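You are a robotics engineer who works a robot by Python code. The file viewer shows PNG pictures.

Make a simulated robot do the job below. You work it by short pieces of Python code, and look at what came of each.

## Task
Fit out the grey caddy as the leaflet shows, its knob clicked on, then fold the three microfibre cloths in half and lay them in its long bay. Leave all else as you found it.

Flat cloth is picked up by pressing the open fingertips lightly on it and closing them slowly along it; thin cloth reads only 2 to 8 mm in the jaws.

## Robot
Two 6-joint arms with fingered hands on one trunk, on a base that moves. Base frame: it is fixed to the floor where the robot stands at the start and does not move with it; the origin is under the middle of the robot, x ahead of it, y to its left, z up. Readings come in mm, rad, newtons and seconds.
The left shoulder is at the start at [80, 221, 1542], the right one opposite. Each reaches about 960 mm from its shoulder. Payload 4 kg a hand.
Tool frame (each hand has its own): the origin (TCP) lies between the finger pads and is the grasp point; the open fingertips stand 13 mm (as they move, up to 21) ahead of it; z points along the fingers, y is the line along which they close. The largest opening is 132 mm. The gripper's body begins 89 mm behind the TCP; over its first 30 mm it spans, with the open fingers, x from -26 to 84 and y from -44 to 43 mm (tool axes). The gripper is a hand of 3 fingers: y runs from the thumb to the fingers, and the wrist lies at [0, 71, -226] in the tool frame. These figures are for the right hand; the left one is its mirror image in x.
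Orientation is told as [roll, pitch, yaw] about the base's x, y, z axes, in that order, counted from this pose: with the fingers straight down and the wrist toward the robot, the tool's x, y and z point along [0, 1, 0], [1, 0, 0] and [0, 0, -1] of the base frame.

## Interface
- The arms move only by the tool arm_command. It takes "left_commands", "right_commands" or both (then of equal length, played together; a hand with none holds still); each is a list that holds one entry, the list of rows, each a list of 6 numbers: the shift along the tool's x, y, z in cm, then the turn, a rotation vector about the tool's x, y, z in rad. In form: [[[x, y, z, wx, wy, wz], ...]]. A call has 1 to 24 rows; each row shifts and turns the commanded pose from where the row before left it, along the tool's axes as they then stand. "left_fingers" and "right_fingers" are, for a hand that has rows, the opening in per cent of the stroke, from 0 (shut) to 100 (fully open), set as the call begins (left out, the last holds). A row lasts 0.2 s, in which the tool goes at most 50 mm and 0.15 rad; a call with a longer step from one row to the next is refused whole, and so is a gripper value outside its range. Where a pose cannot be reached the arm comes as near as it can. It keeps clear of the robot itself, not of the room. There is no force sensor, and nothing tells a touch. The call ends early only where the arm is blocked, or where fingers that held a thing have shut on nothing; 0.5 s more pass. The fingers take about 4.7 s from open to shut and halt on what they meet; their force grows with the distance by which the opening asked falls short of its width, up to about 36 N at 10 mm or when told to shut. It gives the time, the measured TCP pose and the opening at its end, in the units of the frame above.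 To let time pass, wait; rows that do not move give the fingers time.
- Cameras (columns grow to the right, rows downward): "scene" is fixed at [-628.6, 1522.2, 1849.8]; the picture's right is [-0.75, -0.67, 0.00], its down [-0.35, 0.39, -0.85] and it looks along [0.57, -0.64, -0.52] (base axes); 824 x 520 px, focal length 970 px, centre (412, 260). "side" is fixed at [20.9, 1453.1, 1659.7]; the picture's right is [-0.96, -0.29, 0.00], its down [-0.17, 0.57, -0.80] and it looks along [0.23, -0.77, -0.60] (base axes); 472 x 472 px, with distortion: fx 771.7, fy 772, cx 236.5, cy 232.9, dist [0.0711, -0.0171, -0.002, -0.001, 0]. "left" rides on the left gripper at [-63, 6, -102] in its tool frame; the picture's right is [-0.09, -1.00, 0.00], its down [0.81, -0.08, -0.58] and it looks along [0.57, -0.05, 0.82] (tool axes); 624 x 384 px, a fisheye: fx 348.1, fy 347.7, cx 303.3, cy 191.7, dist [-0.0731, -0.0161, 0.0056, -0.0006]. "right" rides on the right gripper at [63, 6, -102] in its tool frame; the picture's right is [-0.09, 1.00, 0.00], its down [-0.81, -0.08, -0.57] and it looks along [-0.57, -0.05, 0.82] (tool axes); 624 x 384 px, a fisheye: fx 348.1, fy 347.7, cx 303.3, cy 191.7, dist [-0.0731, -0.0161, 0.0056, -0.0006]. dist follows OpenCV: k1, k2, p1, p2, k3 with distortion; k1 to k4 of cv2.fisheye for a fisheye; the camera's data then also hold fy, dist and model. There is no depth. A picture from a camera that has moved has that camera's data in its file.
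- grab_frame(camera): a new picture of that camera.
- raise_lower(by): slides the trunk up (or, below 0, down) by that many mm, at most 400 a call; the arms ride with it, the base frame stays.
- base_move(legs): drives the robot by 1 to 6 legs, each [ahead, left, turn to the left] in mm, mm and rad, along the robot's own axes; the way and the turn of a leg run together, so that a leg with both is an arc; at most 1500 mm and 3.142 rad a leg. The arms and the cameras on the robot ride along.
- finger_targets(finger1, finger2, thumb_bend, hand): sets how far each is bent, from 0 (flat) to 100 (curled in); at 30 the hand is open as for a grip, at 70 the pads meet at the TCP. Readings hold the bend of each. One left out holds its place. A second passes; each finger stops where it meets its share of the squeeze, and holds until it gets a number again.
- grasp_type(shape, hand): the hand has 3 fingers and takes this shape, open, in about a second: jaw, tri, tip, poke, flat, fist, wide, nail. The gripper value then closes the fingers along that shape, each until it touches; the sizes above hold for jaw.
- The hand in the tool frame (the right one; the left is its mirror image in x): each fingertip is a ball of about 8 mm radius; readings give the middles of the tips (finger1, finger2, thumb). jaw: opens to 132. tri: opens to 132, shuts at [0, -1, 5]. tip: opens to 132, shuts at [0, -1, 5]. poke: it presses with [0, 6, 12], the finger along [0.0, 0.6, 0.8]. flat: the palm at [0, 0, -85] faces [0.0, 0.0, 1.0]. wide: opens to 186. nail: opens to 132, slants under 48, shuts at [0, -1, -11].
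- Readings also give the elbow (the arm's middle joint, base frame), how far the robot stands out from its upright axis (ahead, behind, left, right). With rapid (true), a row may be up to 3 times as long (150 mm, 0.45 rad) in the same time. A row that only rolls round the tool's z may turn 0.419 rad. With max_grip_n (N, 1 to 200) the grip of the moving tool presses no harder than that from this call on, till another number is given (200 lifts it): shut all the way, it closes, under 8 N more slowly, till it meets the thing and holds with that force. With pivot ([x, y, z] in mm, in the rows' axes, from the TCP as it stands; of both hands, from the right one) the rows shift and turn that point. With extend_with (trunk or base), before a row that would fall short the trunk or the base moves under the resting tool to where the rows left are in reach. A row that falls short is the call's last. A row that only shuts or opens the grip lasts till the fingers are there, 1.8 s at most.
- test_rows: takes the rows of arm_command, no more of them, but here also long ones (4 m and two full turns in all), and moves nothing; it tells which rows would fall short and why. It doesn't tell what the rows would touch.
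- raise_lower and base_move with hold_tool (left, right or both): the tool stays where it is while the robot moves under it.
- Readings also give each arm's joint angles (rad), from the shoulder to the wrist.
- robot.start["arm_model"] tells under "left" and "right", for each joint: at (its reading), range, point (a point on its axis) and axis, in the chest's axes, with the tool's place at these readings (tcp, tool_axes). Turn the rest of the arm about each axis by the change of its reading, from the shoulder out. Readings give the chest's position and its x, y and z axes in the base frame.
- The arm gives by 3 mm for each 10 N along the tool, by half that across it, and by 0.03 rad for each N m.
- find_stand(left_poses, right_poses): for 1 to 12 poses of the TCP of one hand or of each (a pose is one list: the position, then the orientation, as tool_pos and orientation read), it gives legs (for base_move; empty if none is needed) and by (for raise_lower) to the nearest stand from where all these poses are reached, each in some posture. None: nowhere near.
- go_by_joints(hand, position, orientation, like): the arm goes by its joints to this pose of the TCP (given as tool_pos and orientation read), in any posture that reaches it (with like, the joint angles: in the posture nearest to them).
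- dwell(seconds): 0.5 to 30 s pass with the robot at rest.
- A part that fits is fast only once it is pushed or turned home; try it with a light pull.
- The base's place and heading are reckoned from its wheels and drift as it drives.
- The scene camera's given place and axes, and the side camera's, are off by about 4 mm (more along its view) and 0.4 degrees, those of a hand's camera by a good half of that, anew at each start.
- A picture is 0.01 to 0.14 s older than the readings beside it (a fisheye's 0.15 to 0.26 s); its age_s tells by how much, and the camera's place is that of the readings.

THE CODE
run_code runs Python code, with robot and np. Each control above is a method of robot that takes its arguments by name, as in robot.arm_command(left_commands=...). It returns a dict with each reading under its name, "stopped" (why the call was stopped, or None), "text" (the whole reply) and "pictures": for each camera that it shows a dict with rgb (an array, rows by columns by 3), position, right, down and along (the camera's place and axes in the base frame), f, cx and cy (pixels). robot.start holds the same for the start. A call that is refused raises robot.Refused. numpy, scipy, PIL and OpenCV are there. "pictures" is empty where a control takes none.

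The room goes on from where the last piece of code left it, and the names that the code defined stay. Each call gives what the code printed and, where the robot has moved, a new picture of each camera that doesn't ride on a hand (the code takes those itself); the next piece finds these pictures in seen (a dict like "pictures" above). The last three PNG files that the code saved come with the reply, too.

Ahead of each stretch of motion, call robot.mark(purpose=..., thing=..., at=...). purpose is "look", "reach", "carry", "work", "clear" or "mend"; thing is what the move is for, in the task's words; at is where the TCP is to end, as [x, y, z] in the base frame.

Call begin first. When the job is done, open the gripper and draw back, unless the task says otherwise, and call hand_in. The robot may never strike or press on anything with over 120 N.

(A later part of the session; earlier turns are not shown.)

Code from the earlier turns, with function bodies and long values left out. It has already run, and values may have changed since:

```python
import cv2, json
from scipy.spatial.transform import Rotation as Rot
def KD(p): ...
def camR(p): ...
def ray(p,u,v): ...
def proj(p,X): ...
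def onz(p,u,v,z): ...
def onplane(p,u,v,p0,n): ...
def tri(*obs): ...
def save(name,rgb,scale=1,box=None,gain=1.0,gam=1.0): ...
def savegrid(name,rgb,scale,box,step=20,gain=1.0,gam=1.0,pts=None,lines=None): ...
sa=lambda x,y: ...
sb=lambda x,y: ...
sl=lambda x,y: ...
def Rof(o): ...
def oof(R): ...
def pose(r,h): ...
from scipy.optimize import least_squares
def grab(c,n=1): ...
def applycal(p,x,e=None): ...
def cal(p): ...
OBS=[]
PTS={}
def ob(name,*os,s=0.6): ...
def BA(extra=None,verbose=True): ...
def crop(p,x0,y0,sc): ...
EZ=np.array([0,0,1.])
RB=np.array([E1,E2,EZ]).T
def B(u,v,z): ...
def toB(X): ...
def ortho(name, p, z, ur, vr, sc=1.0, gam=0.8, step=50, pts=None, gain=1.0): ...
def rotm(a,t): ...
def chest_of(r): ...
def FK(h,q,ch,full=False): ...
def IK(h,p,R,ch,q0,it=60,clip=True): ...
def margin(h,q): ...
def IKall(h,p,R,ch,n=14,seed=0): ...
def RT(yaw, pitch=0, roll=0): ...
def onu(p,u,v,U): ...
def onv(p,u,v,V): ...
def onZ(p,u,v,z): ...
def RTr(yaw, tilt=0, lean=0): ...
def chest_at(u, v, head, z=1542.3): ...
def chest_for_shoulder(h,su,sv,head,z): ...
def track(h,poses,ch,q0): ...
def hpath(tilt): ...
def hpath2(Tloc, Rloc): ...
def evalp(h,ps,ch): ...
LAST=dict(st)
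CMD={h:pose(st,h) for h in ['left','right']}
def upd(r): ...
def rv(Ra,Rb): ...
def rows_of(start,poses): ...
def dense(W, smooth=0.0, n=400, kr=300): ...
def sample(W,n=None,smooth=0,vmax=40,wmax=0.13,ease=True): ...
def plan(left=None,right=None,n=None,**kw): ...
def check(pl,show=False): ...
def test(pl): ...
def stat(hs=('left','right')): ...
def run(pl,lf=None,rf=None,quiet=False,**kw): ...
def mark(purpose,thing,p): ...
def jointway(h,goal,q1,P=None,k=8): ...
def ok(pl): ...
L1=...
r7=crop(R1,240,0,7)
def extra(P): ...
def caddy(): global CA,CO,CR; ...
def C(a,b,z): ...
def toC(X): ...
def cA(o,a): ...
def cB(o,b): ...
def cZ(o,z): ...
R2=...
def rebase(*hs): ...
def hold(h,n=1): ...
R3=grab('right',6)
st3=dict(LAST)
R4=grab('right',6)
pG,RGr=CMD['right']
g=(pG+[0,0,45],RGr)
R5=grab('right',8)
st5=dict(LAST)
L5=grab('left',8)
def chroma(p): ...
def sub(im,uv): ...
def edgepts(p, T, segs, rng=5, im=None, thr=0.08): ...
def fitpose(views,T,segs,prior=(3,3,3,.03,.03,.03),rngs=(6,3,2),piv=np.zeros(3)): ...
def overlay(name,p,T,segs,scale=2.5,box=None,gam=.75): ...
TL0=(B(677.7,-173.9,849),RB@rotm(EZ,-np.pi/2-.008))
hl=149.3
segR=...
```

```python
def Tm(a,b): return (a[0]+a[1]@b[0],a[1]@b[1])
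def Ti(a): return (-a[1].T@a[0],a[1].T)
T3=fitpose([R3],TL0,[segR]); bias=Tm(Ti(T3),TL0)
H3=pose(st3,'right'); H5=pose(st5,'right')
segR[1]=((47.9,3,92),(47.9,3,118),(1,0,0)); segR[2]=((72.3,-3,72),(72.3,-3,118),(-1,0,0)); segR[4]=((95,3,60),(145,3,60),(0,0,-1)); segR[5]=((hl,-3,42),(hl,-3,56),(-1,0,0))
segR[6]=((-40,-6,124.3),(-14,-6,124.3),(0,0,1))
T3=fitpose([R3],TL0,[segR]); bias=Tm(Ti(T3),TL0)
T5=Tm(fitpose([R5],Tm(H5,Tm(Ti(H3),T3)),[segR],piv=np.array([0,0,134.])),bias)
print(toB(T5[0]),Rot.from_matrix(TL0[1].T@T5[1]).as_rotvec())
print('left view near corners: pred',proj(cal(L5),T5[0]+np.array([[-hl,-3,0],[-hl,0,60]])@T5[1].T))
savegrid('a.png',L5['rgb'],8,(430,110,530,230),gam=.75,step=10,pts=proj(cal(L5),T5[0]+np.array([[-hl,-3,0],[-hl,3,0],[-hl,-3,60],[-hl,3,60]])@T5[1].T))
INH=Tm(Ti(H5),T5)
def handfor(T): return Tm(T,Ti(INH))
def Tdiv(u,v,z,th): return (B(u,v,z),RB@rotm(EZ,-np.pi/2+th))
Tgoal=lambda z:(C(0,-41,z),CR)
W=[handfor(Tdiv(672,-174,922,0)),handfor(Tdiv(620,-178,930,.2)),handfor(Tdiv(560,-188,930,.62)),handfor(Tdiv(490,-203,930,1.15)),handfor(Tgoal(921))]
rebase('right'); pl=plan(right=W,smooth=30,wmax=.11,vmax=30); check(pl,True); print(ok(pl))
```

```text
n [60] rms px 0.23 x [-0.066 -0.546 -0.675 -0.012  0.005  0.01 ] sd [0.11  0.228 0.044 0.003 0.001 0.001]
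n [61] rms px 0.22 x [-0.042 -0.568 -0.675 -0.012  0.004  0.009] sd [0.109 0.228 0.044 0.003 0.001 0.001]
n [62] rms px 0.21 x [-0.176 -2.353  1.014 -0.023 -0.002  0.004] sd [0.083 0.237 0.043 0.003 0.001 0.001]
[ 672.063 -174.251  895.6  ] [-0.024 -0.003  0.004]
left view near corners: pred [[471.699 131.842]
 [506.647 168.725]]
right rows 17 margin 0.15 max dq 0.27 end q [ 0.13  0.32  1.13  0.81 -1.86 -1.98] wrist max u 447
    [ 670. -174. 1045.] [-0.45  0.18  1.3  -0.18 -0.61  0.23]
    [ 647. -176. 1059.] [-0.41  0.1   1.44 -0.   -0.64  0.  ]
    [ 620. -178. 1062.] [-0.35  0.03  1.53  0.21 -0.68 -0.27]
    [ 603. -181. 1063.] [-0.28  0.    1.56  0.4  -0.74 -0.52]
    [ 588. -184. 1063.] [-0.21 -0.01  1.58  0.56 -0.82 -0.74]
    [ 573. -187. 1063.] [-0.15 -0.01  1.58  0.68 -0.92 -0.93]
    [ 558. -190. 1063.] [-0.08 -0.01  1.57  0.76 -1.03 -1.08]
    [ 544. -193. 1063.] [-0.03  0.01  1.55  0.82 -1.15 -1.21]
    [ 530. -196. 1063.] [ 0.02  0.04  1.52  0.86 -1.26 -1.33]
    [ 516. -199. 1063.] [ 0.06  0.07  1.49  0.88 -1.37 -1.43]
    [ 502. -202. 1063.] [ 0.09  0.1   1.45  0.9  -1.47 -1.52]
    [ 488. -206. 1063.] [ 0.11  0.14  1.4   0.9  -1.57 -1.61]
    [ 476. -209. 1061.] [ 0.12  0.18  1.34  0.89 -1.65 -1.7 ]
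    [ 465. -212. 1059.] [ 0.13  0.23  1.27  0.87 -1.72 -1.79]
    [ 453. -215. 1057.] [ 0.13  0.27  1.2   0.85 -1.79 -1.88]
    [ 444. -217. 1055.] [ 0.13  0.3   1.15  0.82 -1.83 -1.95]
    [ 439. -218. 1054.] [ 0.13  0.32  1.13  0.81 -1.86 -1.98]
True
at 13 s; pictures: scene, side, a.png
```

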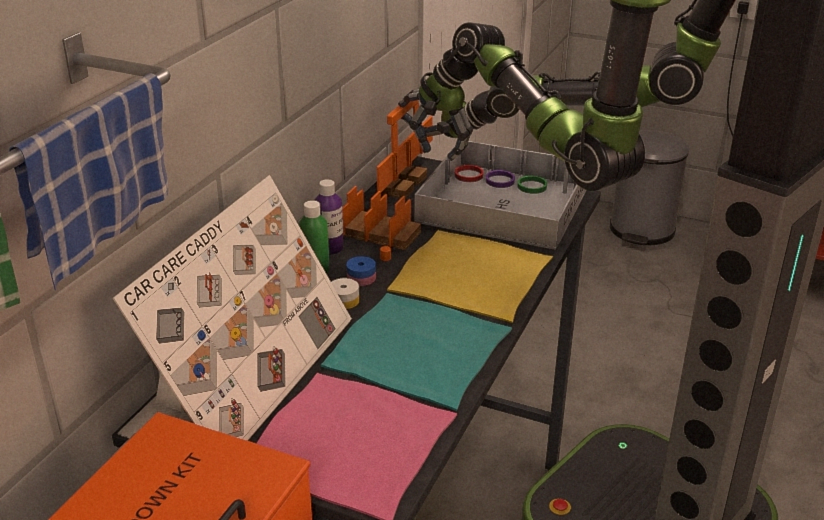

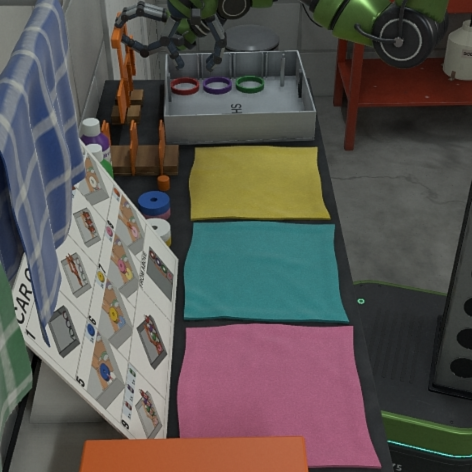

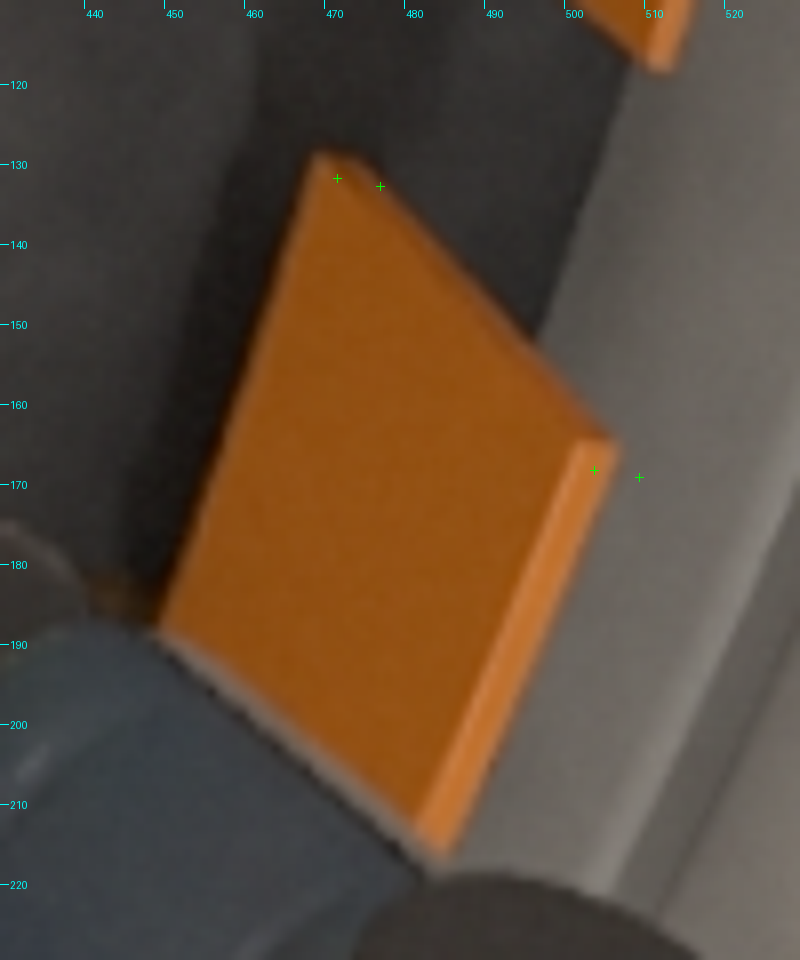

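```python
W=[handfor(Tdiv(672,-174,925,0)),handfor(Tdiv(620,-178,933,.2)),handfor(Tdiv(560,-188,933,.62)),handfor(Tdiv(490,-203,932,1.15)),handfor(Tgoal(921))]
pl=plan(right=W,smooth=30,wmax=.11,vmax=30)
mark('carry','long divider with handle',W[-1][0]); run(pl)
R6=grab('right',8); st6=dict(LAST); L6=grab('left',8); S6=grab('scene',8); D6=grab('side',8)
savegrid('b.png',R6['rgb'],2.5,(0,0,624,384),gam=.75); savegrid('c.png',L6['rgb'],2.5,(0,0,624,384),gam=.75); savegrid('a.png',D6['rgb'],8,(155,0,325,130),gam=.75,step=10)
```

```text
right at [ 439.4 -217.2 1053.2] err [-0.1  1.1 -1. ] rot err [ 0.001 -0.003 -0.   ] open 18.5 q [ 0.12  0.31  1.15  0.81 -1.86 -1.98]
t 17.7 chest [3.5, -0.3, 1542.3] stopped None
at 18 s; pictures: scene, side, b.png, c.png, a.png
```

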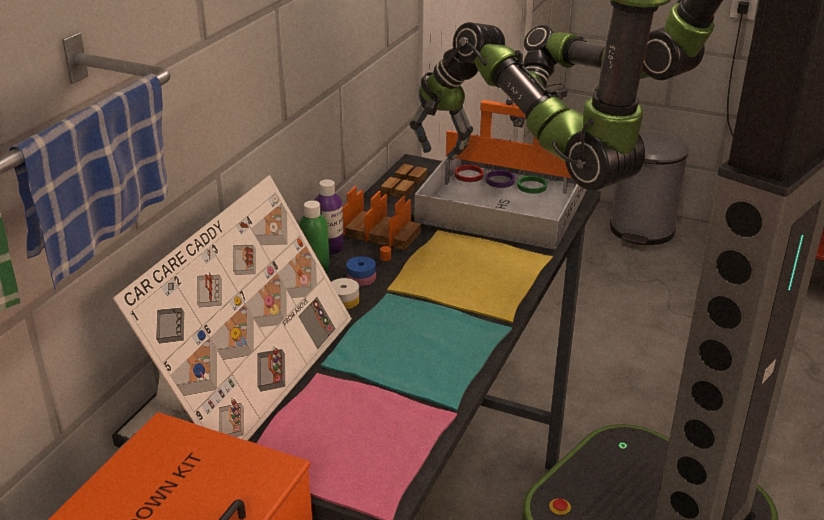

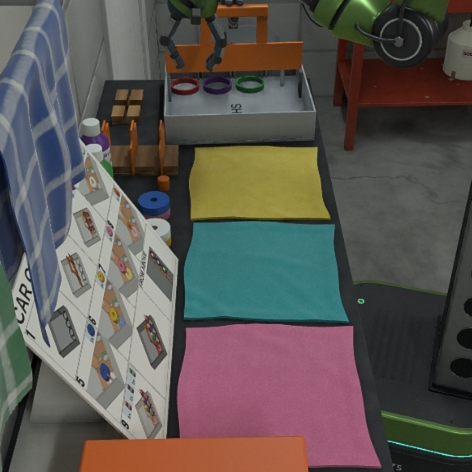

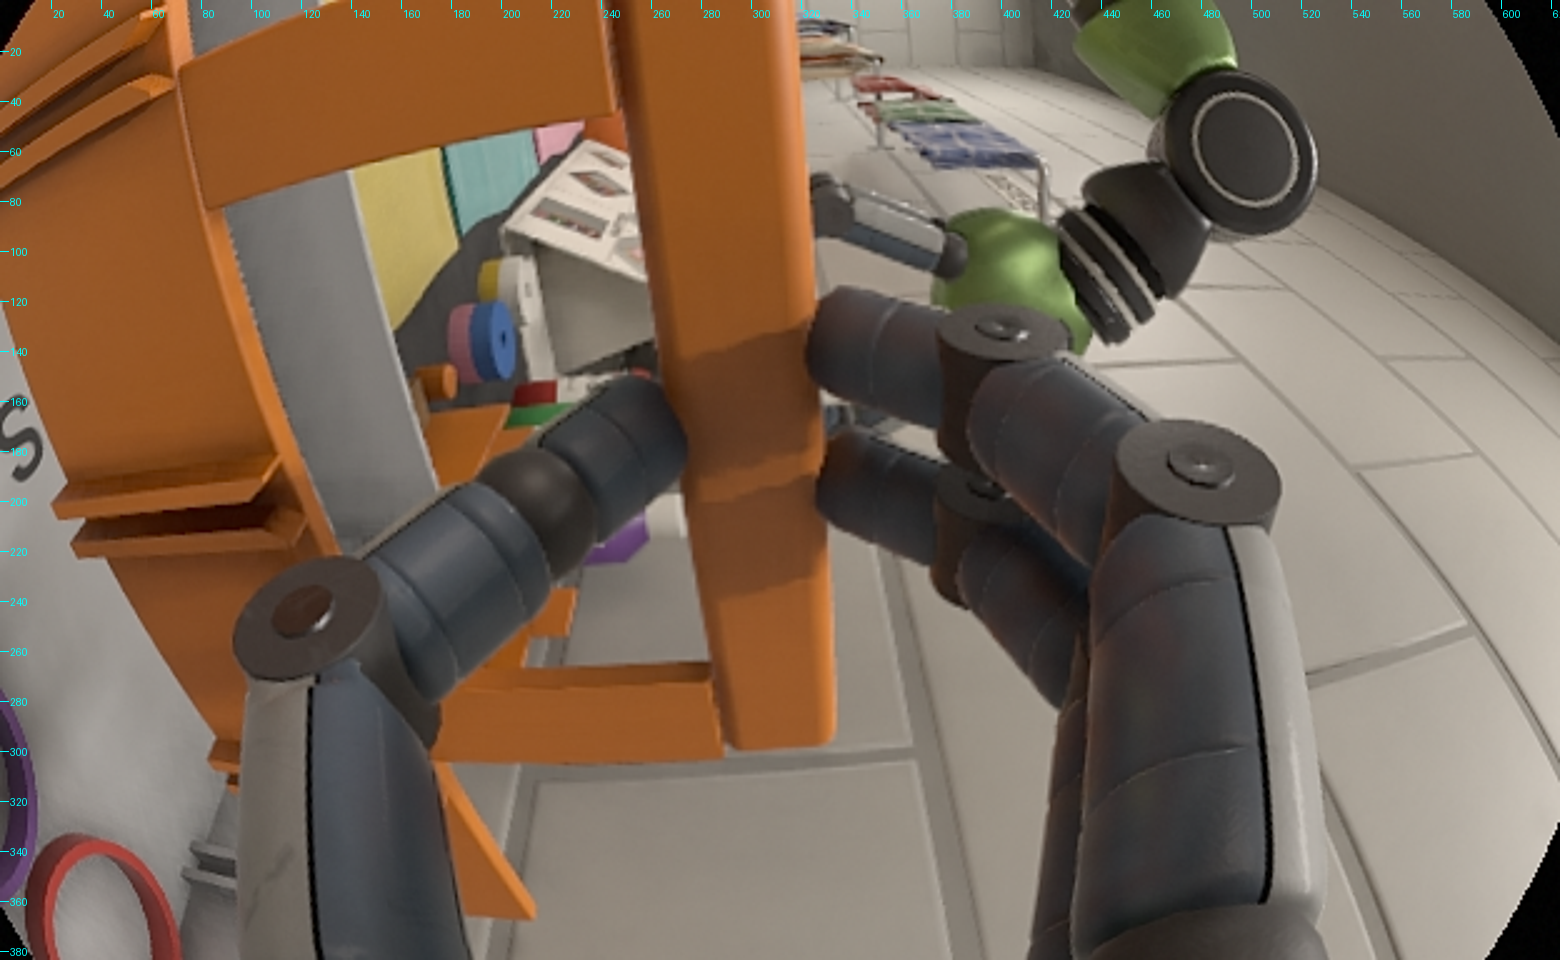

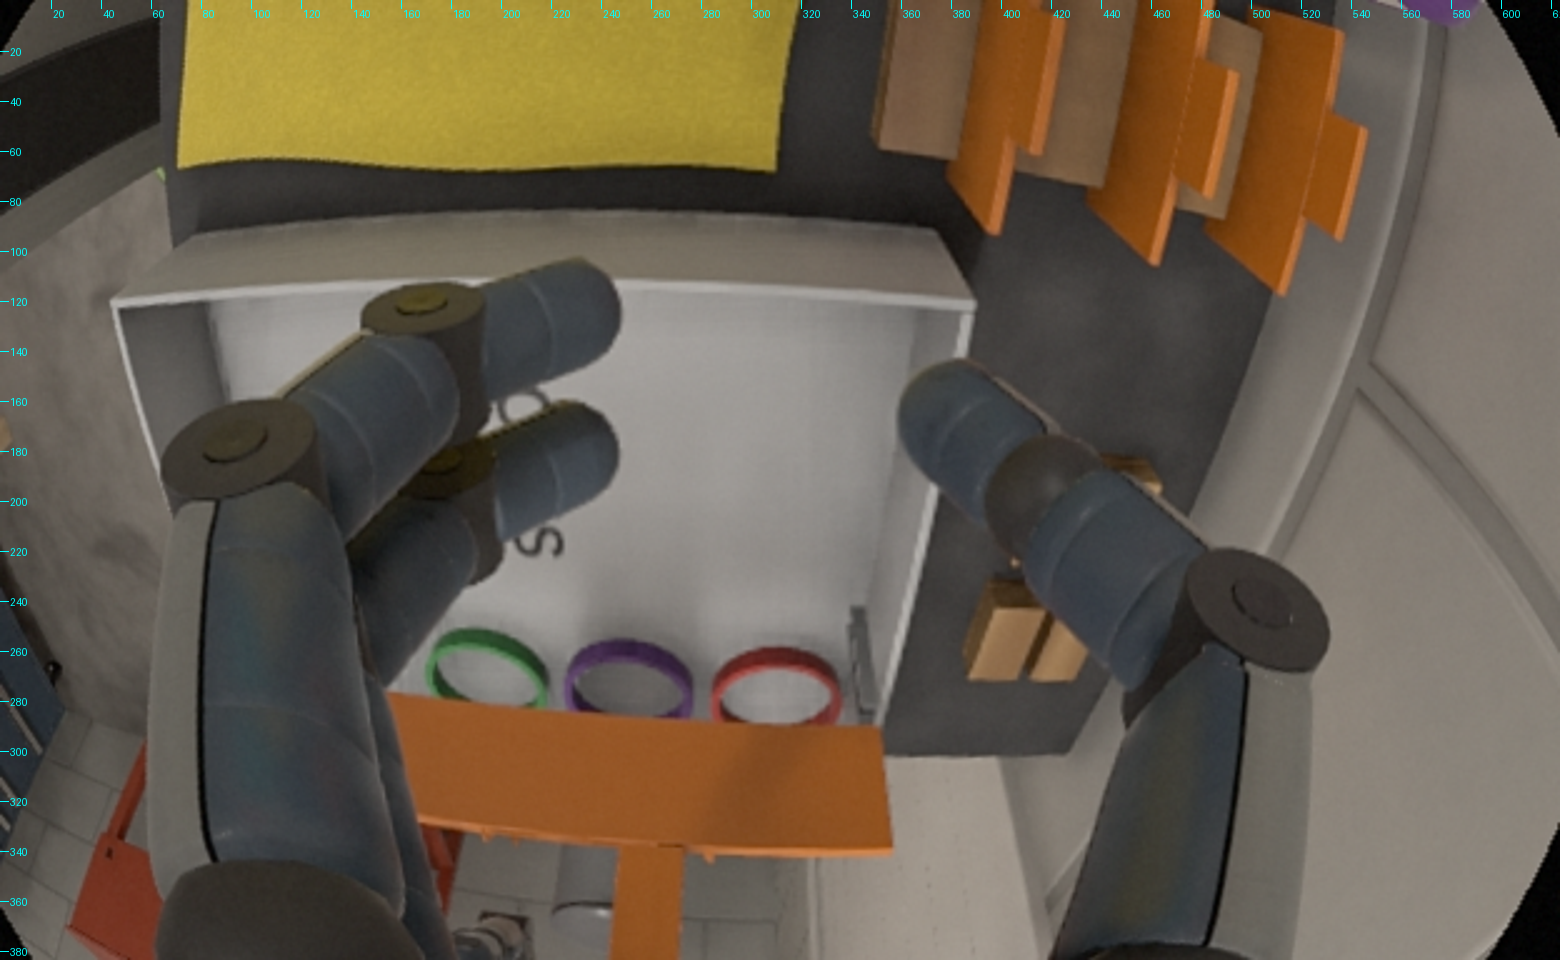

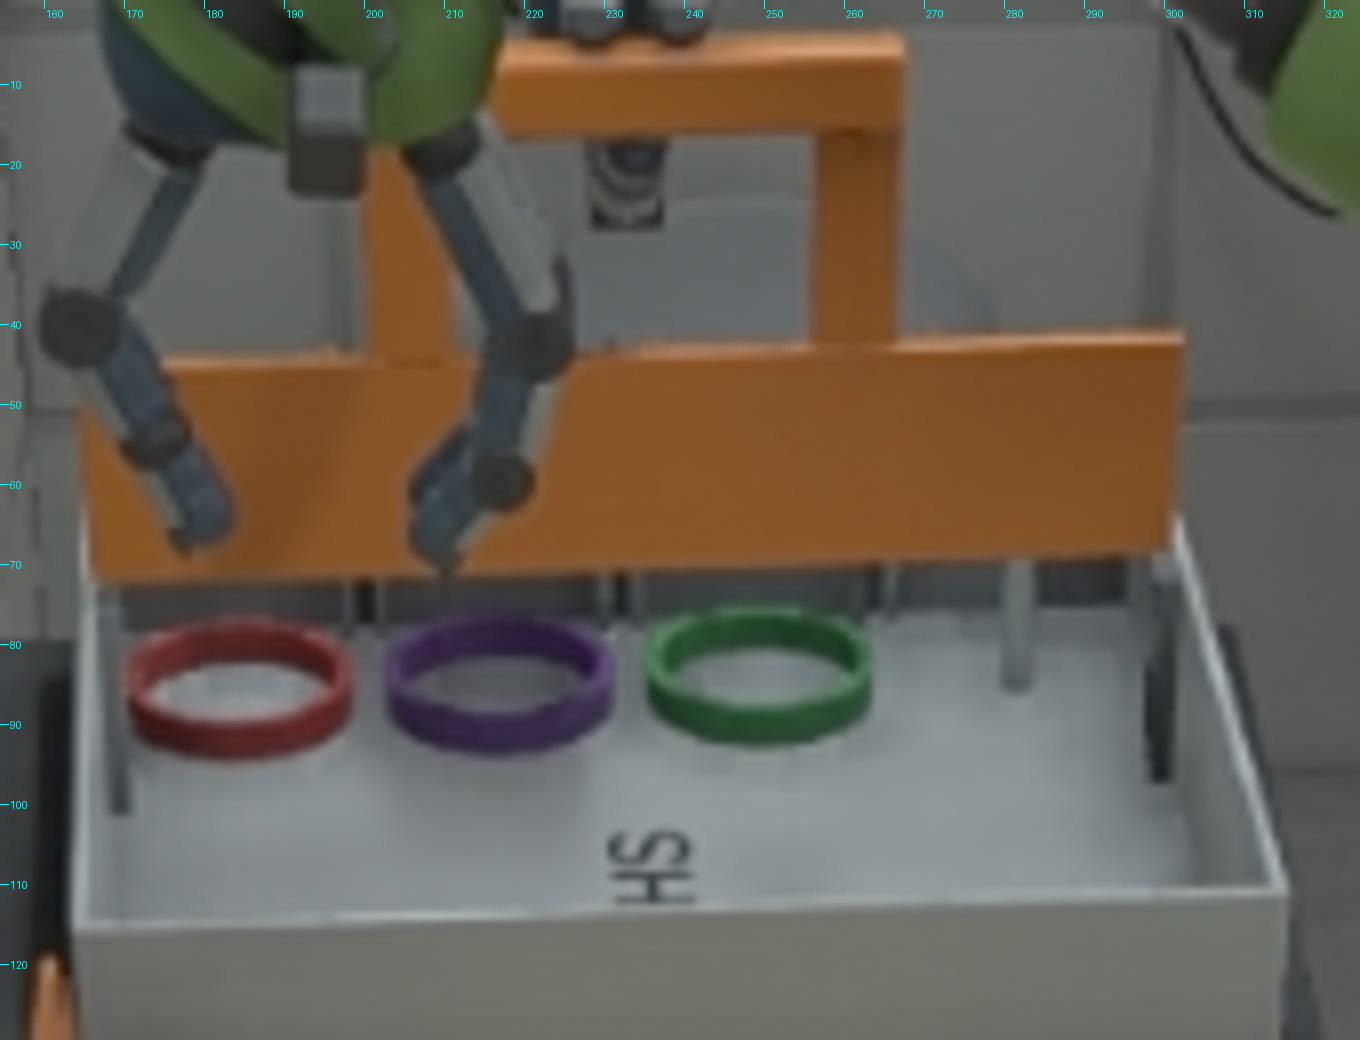

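```python
def gray(p): return np.clip(np.asarray(p['rgb']).mean(2),0,255).astype(np.uint8)
def transfer(old,new,names=None,win=15):
    os=[o for o in OBS if o[0] is old and (names is None or o[1] in names)]
    pts=np.float32([[o[2],o[3]] for o in os]).reshape(-1,1,2)
    q,stt,err=cv2.calcOpticalFlowPyrLK(gray(old),gray(new),pts,None,winSize=(win,win),maxLevel=1)
    for o,a,s,e in zip(os,q[:,0],stt[:,0],err[:,0]):
        d=a-np.array([o[2],o[3]])
        if s and e<5 and np.abs(d).max()<6: OBS.append((new,o[1],float(a[0]),float(a[1]),o[4])); print(o[1],d.round(2),end='; ')
    print()
transfer(L1,L6,['cNL','cNR','d1far','d2far','d3far','d1tabf','d1tabn','d2tabf','d2tabn','blkB','yelFL','yelFR'])
savegrid('a.png',R6['rgb'],8,(150,70,270,230),gam=.75,step=10,pts=proj(cal(R6),np.array([PTS[k] for k in ['blue','knob','white','leafB','d1near','d1tabn']])))
savegrid('b.png',R6['rgb'],8,(0,260,130,384),gam=.75,step=10,pts=proj(cal(R6),np.array([C(145,-33,850),C(145,-37,850),C(145,-45,850),C(145,-49,850),PTS['rring']]+[PTS['rring']+[32*np.cos(t),32*np.sin(t),0] for t in np.arange(0,6.28,.4)])))
savegrid('c.png',L6['rgb'],8,(230,230,380,384),gam=.75,step=10)
```

```text
cNL [ 1.1  -0.19]; d1far [ 1.05 -0.07]; d3far [ 0.48 -0.08]; d1tabf [ 1.17 -0.02]; d1tabn [1.18 0.06]; d2tabf [0.83 0.03]; d2tabn [ 0.82 -0.34]; blkB [ 0.72 -0.2 ]; yelFL [ 1.1  -0.26];
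at 18 s; pictures: a.png, b.png, c.png
```

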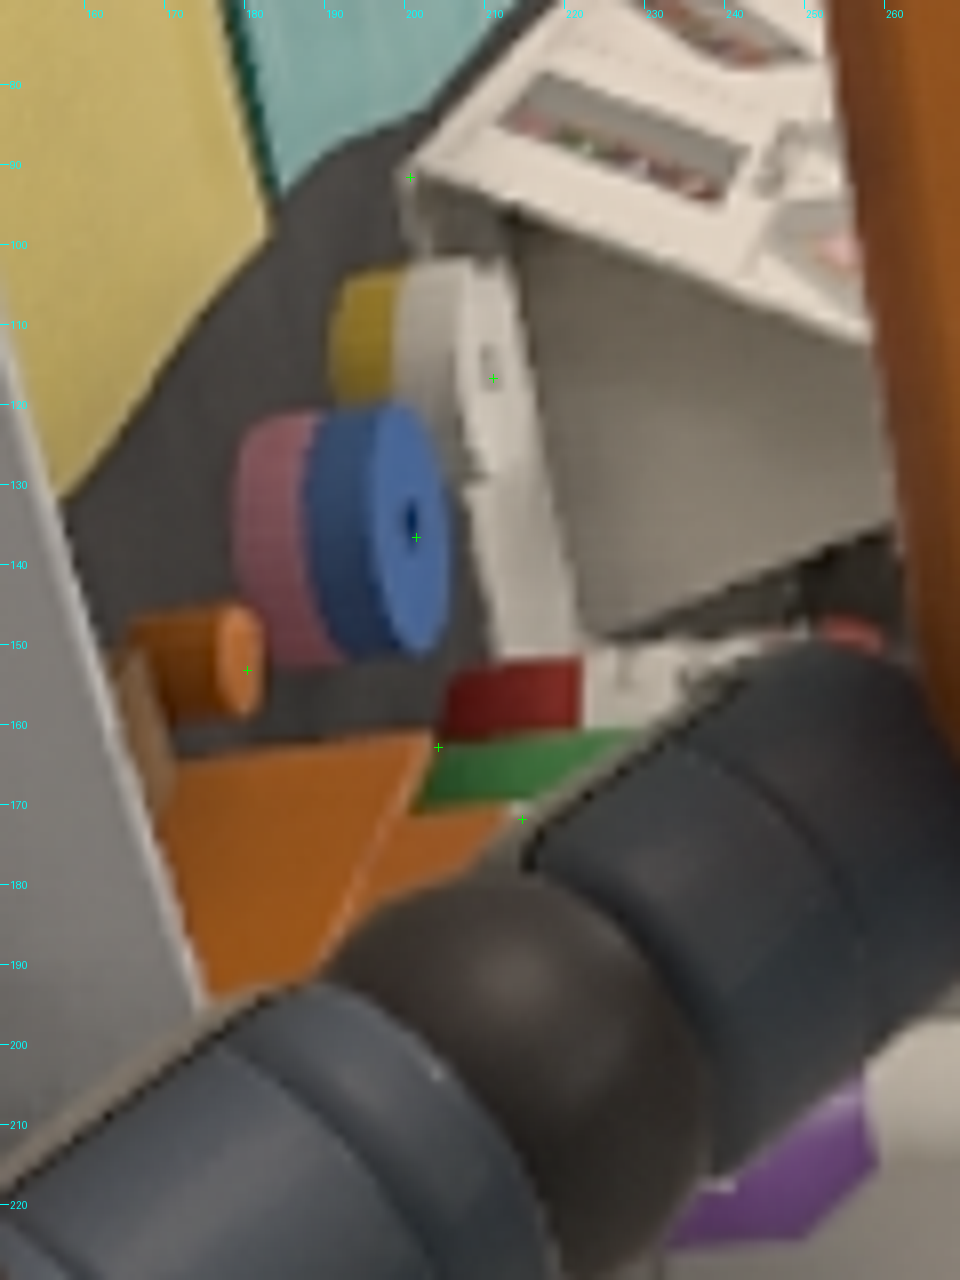

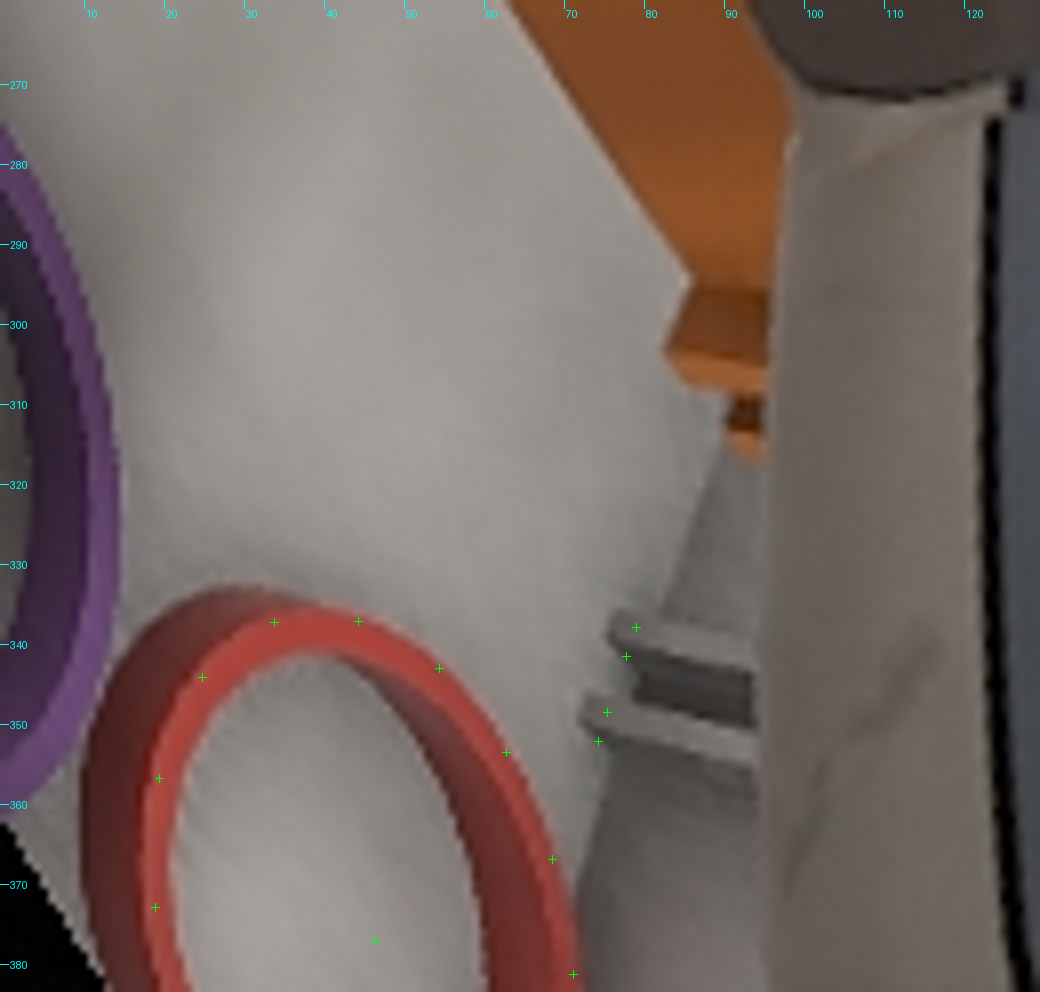

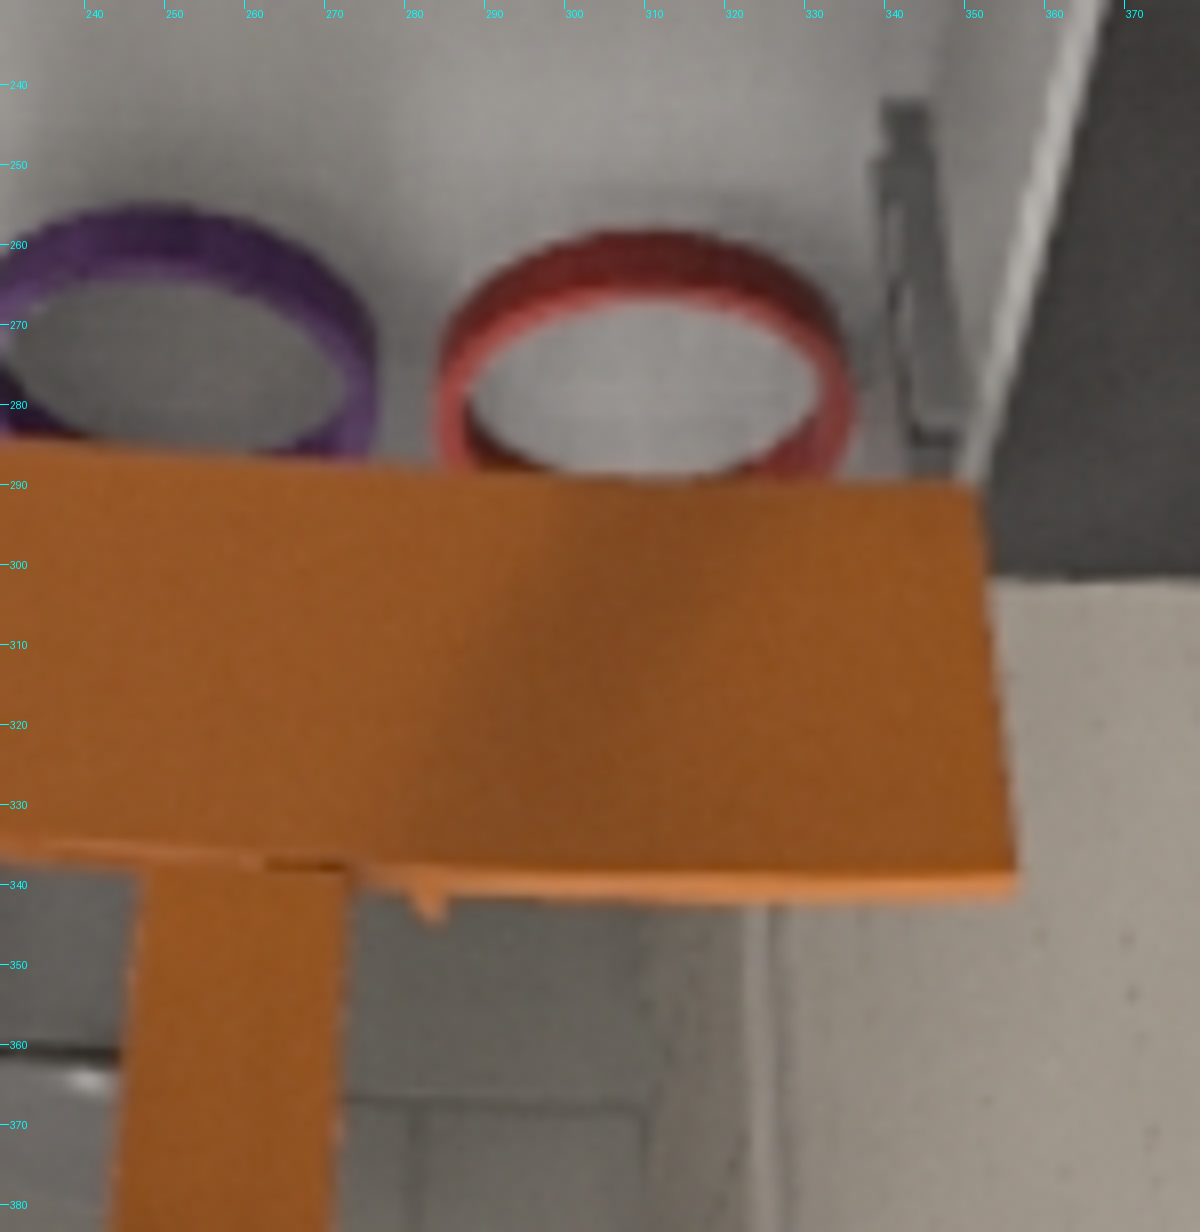

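```python
a8=crop(R6,150,70,8); b8=crop(R6,0,260,8); c8=crop(L6,230,230,8)
ob('blue',a8(411,524)); ob('white',a8(490,367)); ob('knob',a8(240,660)); ob('d1near',a8(434,733),s=.9); ob('yelNL',a8(274,232),s=1)
ob('ribb1',b8(611,631),r7(428,381),s=.8); ob('ribb2',b8(582,716),r7(434,463),s=.8)
ob('ribb1',c8(880,103),s=1.2)
BA(extra); caddy()
for n in ['ribb1','ribb2','floorFL','rring','cNL']: print(n,toC(PTS[n]).round(1))
H6=pose(st6,'right'); Tp=Tm(H6,INH)
print('kin',toC(Tp[0]),Rot.from_matrix(CR.T@Tp[1]).as_rotvec())
segRb=[((-25,-3,0),(-14,-3,0),(0,0,1)),((14,-3,0),(64,-3,0),(0,0,1))]
segR6=[segR[i] for i in [0,1,2,3,4,5]]+[((18,-6,124.3),(44,-6,124.3),(0,0,1)),((28,-6,144.5),(62,-6,144.5),(0,0,-1))]
segL=[((-40,3,0),(-20,3,0),(0,0,1)),((10,3,0),(60,3,0),(0,0,1)),((hl,3,12),(hl,3,55),(-1,0,0)),((90,-3,60),(145,-3,60),(0,0,-1)),((10,-3,60),(42,-3,60),(0,0,-1)),((72.3,3,68),(72.3,3,110),(-1,0,0)),((47.9,3,68),(47.9,3,110),(1,0,0))]
segD=[((-140,3,0),(140,3,0),(0,0,1)),((-hl,0,5),(-hl,0,55),(1,0,0)),((hl,3,5),(hl,3,35),(-1,0,0)),((-145,-3,60),(-85,-3,60),(0,0,-1)),((-72.3,0,68),(-72.3,0,115),(1,0,0)),((-47.9,0,68),(-47.9,0,115),(-1,0,0))]
for vs,sg in [([R6],[segR6]),([R6],[segR6+segRb]),([R6,L6],[segR6+segRb,segL]),([R6,L6,D6],[segR6+segRb,segL,segD])]:
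    T=fitpose(vs,Tp,sg); print(toC(T[0]),Rot.from_matrix(CR.T@T[1]).as_rotvec())
print('L corners on b=-38',cB(c8(976,484),-38),cB(c8(1017,874),-38))
dd=crop(D6,155,0,8)
print('side',[cB(dd(*q),-38) for q in [(94,585),(1173,551),(1184,343),(82,420)]])
overlay('a.png',R6,T,segR6+segRb); overlay('b.png',L6,T,segL,5,(140,240,380,384)); overlay('c.png',D6,T,segD,8,(155,0,325,90))
```

```text
cost 24.037235848130763 451
scene [-3.   2.2 -3.5] [-0.002  0.007 -0.001]
side [ 1.1 -0.  -0.1] [-0.005 -0.003  0.001]
left [ 0.2  2.6 -0.2] [-0.001 -0.001 -0.001]
right [ 1.1 -0.9  0.3] [ 0.001  0.003 -0.002]
  big ('scene', 's3', array([1.4, 0.4]))
ribb1 [144.7 -34.4 848.1]
ribb2 [145.  -46.5 847.5]
floorFL [ 150.9 -146.6  849.8]
rring [112.6 -94.4 859.5]
cNL [152.4 148.1 910.2]
kin [  0.261 -39.257 920.023] [ 0.001 -0.003 -0.   ]
n [48] rms px 0.23 x [ 0.241  0.527 -0.852 -0.001  0.004  0.002] sd [0.193 0.304 0.093 0.003 0.002 0.002]
[  0.504 -38.73  919.172] [0.    0.001 0.002]
n [62] rms px 0.22 x [ 0.296  0.785 -0.872  0.002  0.003  0.001] sd [0.182 0.126 0.09  0.002 0.002 0.001]
[  0.559 -38.472 919.152] [0.002 0.    0.001]
n [62, 35] rms px 0.35 x [ 0.768  0.955 -1.022  0.001 -0.    -0.001] sd [0.152 0.113 0.078 0.002 0.001 0.001]
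[  1.032 -38.302 919.004] [ 0.002 -0.003 -0.001]
n [62, 37, 35] rms px 0.41 x [ 1.17   1.129 -1.209 -0.001 -0.004 -0.003] sd [0.141 0.111 0.076 0.002 0.001 0.001]
[  1.434 -38.128 918.818] [-0.    -0.006 -0.004]
L corners on b=-38 [151.6 -38.  916.6] [151.3 -38.  978.2]
side [array([150.6, -38. , 915.2]), array([-148.4,  -38. ,  916.3]), array([-148.3,  -38. ,  976.7]), array([150.9, -38. , 963.2])]
at 18 s; pictures: a.png, b.png, c.png
```

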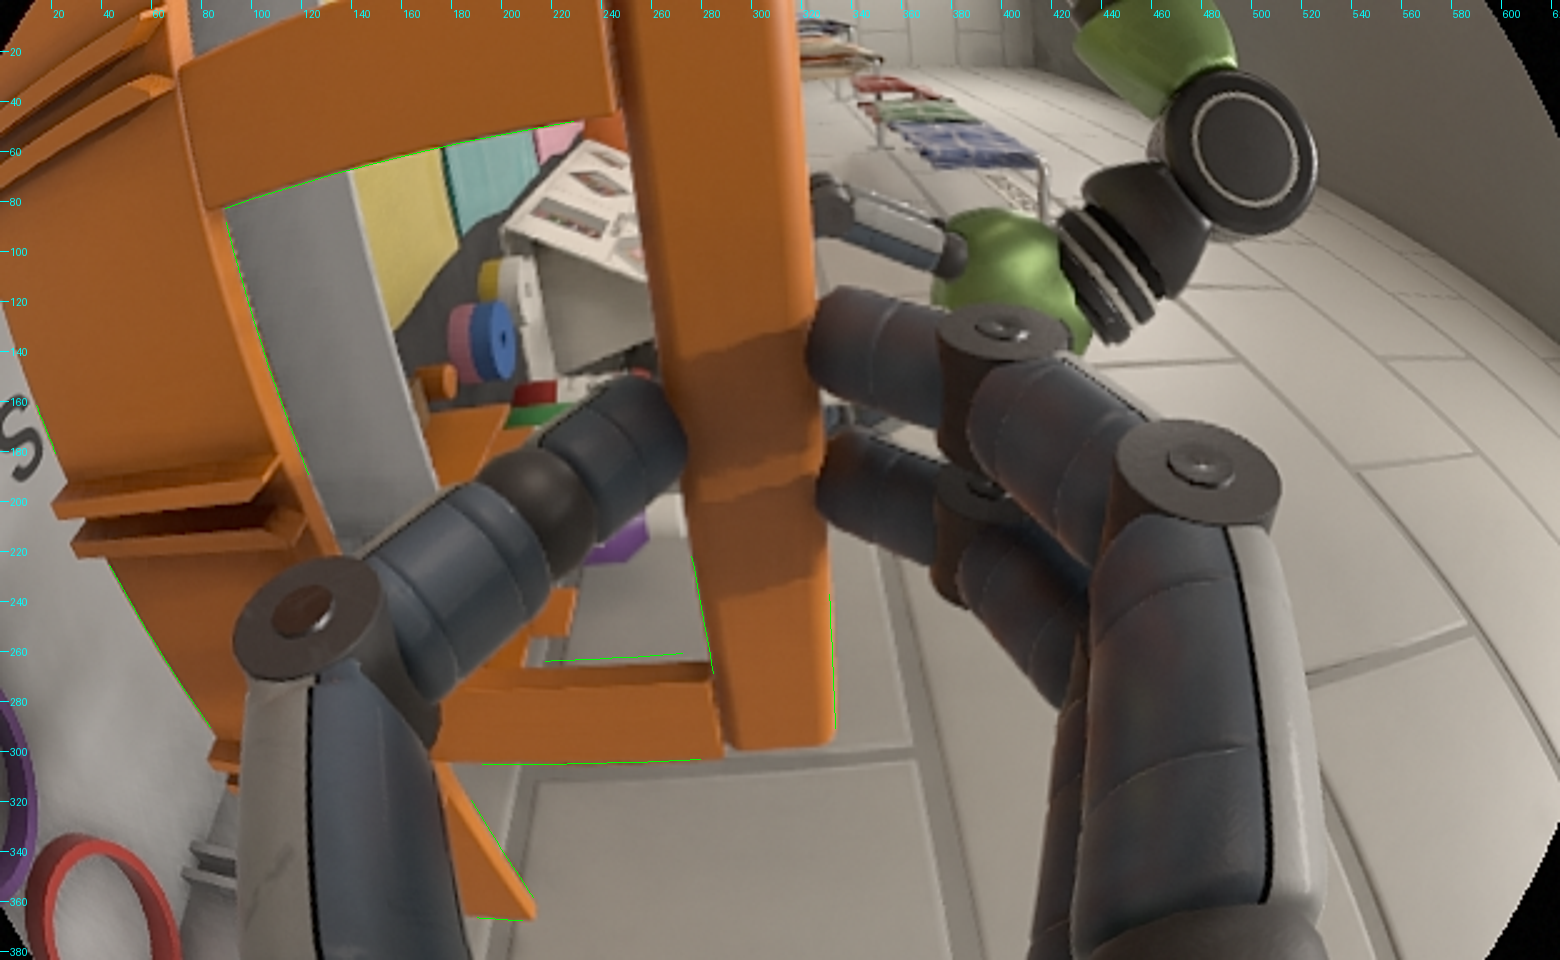

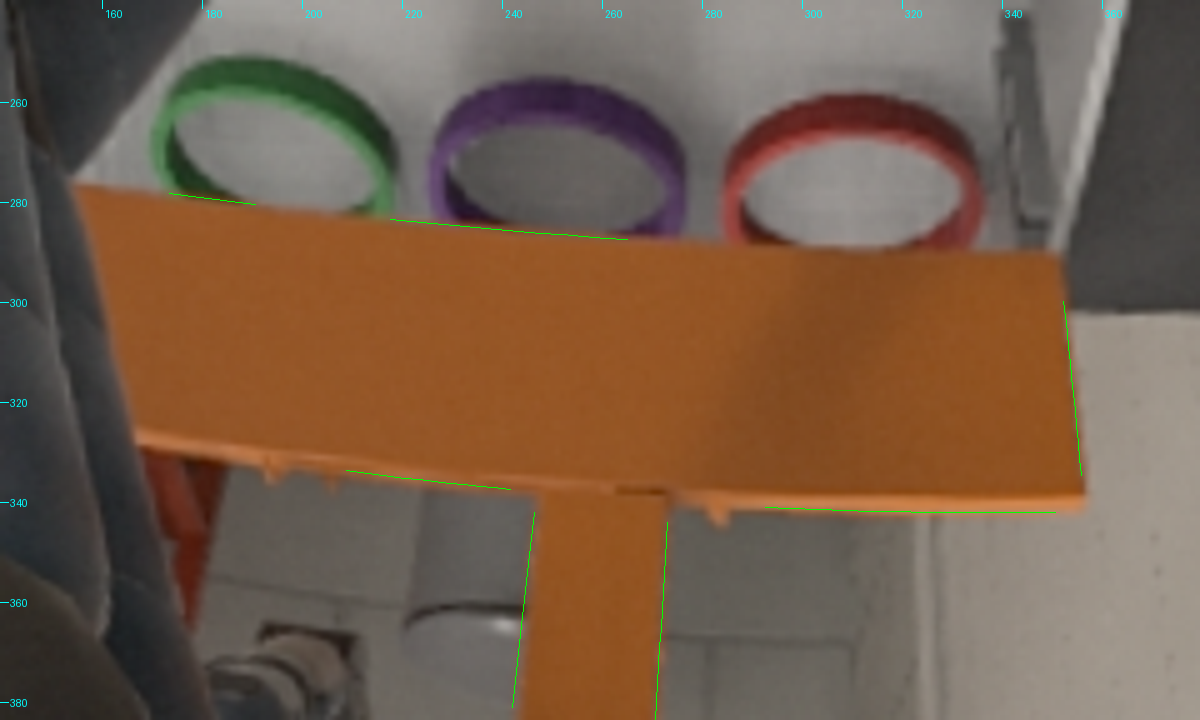

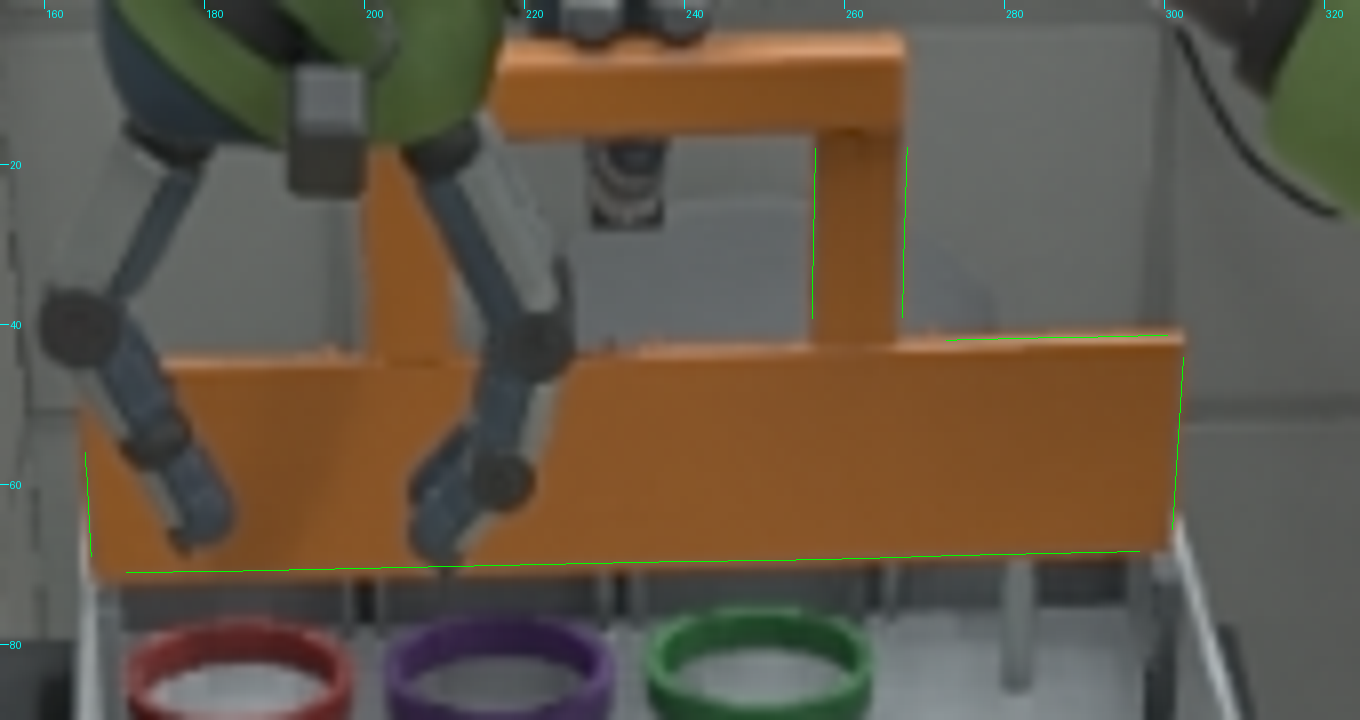

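```python
T6=(C(1.4,-38.3,918.7),CR@Rot.from_rotvec([.001,-.002,-.001]).as_matrix())
INH=Tm(Ti(H6),T6)
Tgoal=lambda z,a=0,b=-40.7:(C(a,b,z),CR)
rebase('right')
ps=[handfor(Tgoal(z)) for z in [916,914,912,909,906,902]]
mark('carry','long divider with handle',handfor(Tgoal(848))[0]); run({'right':ps})
print(LAST['right_fingertips'])
R7=grab('right',6); st7=dict(LAST); L7=grab('left',6); D7=grab('side',6)
L7['e']=L6['e']; R7['e']=R6['e']
Tp=Tm(pose(st7,'right'),INH); print('kin',toC(Tp[0]),Rot.from_matrix(CR.T@Tp[1]).as_rotvec())
T=fitpose([R7],Tp,[segR6+segRb]); print(toC(T[0]),Rot.from_matrix(CR.T@T[1]).as_rotvec())
savegrid('a.png',L7['rgb'],8,(230,230,380,384),gam=.75,step=10); savegrid('b.png',D7['rgb'],8,(155,0,325,130),gam=.75,step=10)
```

```text
right at [ 438.4 -219.2 1037.1] err [0.1 0.3 0.6] rot err [-0.001 -0.008 -0.001] open 18.2 q [ 0.13  0.32  1.08  0.8  -1.82 -2.03]
t 19.5 chest [3.1, -0.4, 1542.3] stopped None
[[11.8, 14.8, 4.7], [-11.4, 16.0, 4.8], [-0.4, -17.8, 2.8]]
kin [  1.129 -40.509 902.604] [-0.001 -0.008 -0.001]
n [59] rms px 0.31 x [ 5.507 -1.144  1.436  0.012 -0.048  0.012] sd [0.213 0.145 0.107 0.002 0.002 0.001]
[  6.624 -41.658 904.083] [ 0.011 -0.056  0.011]
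at 20 s; pictures: scene, side, a.png, b.png
```

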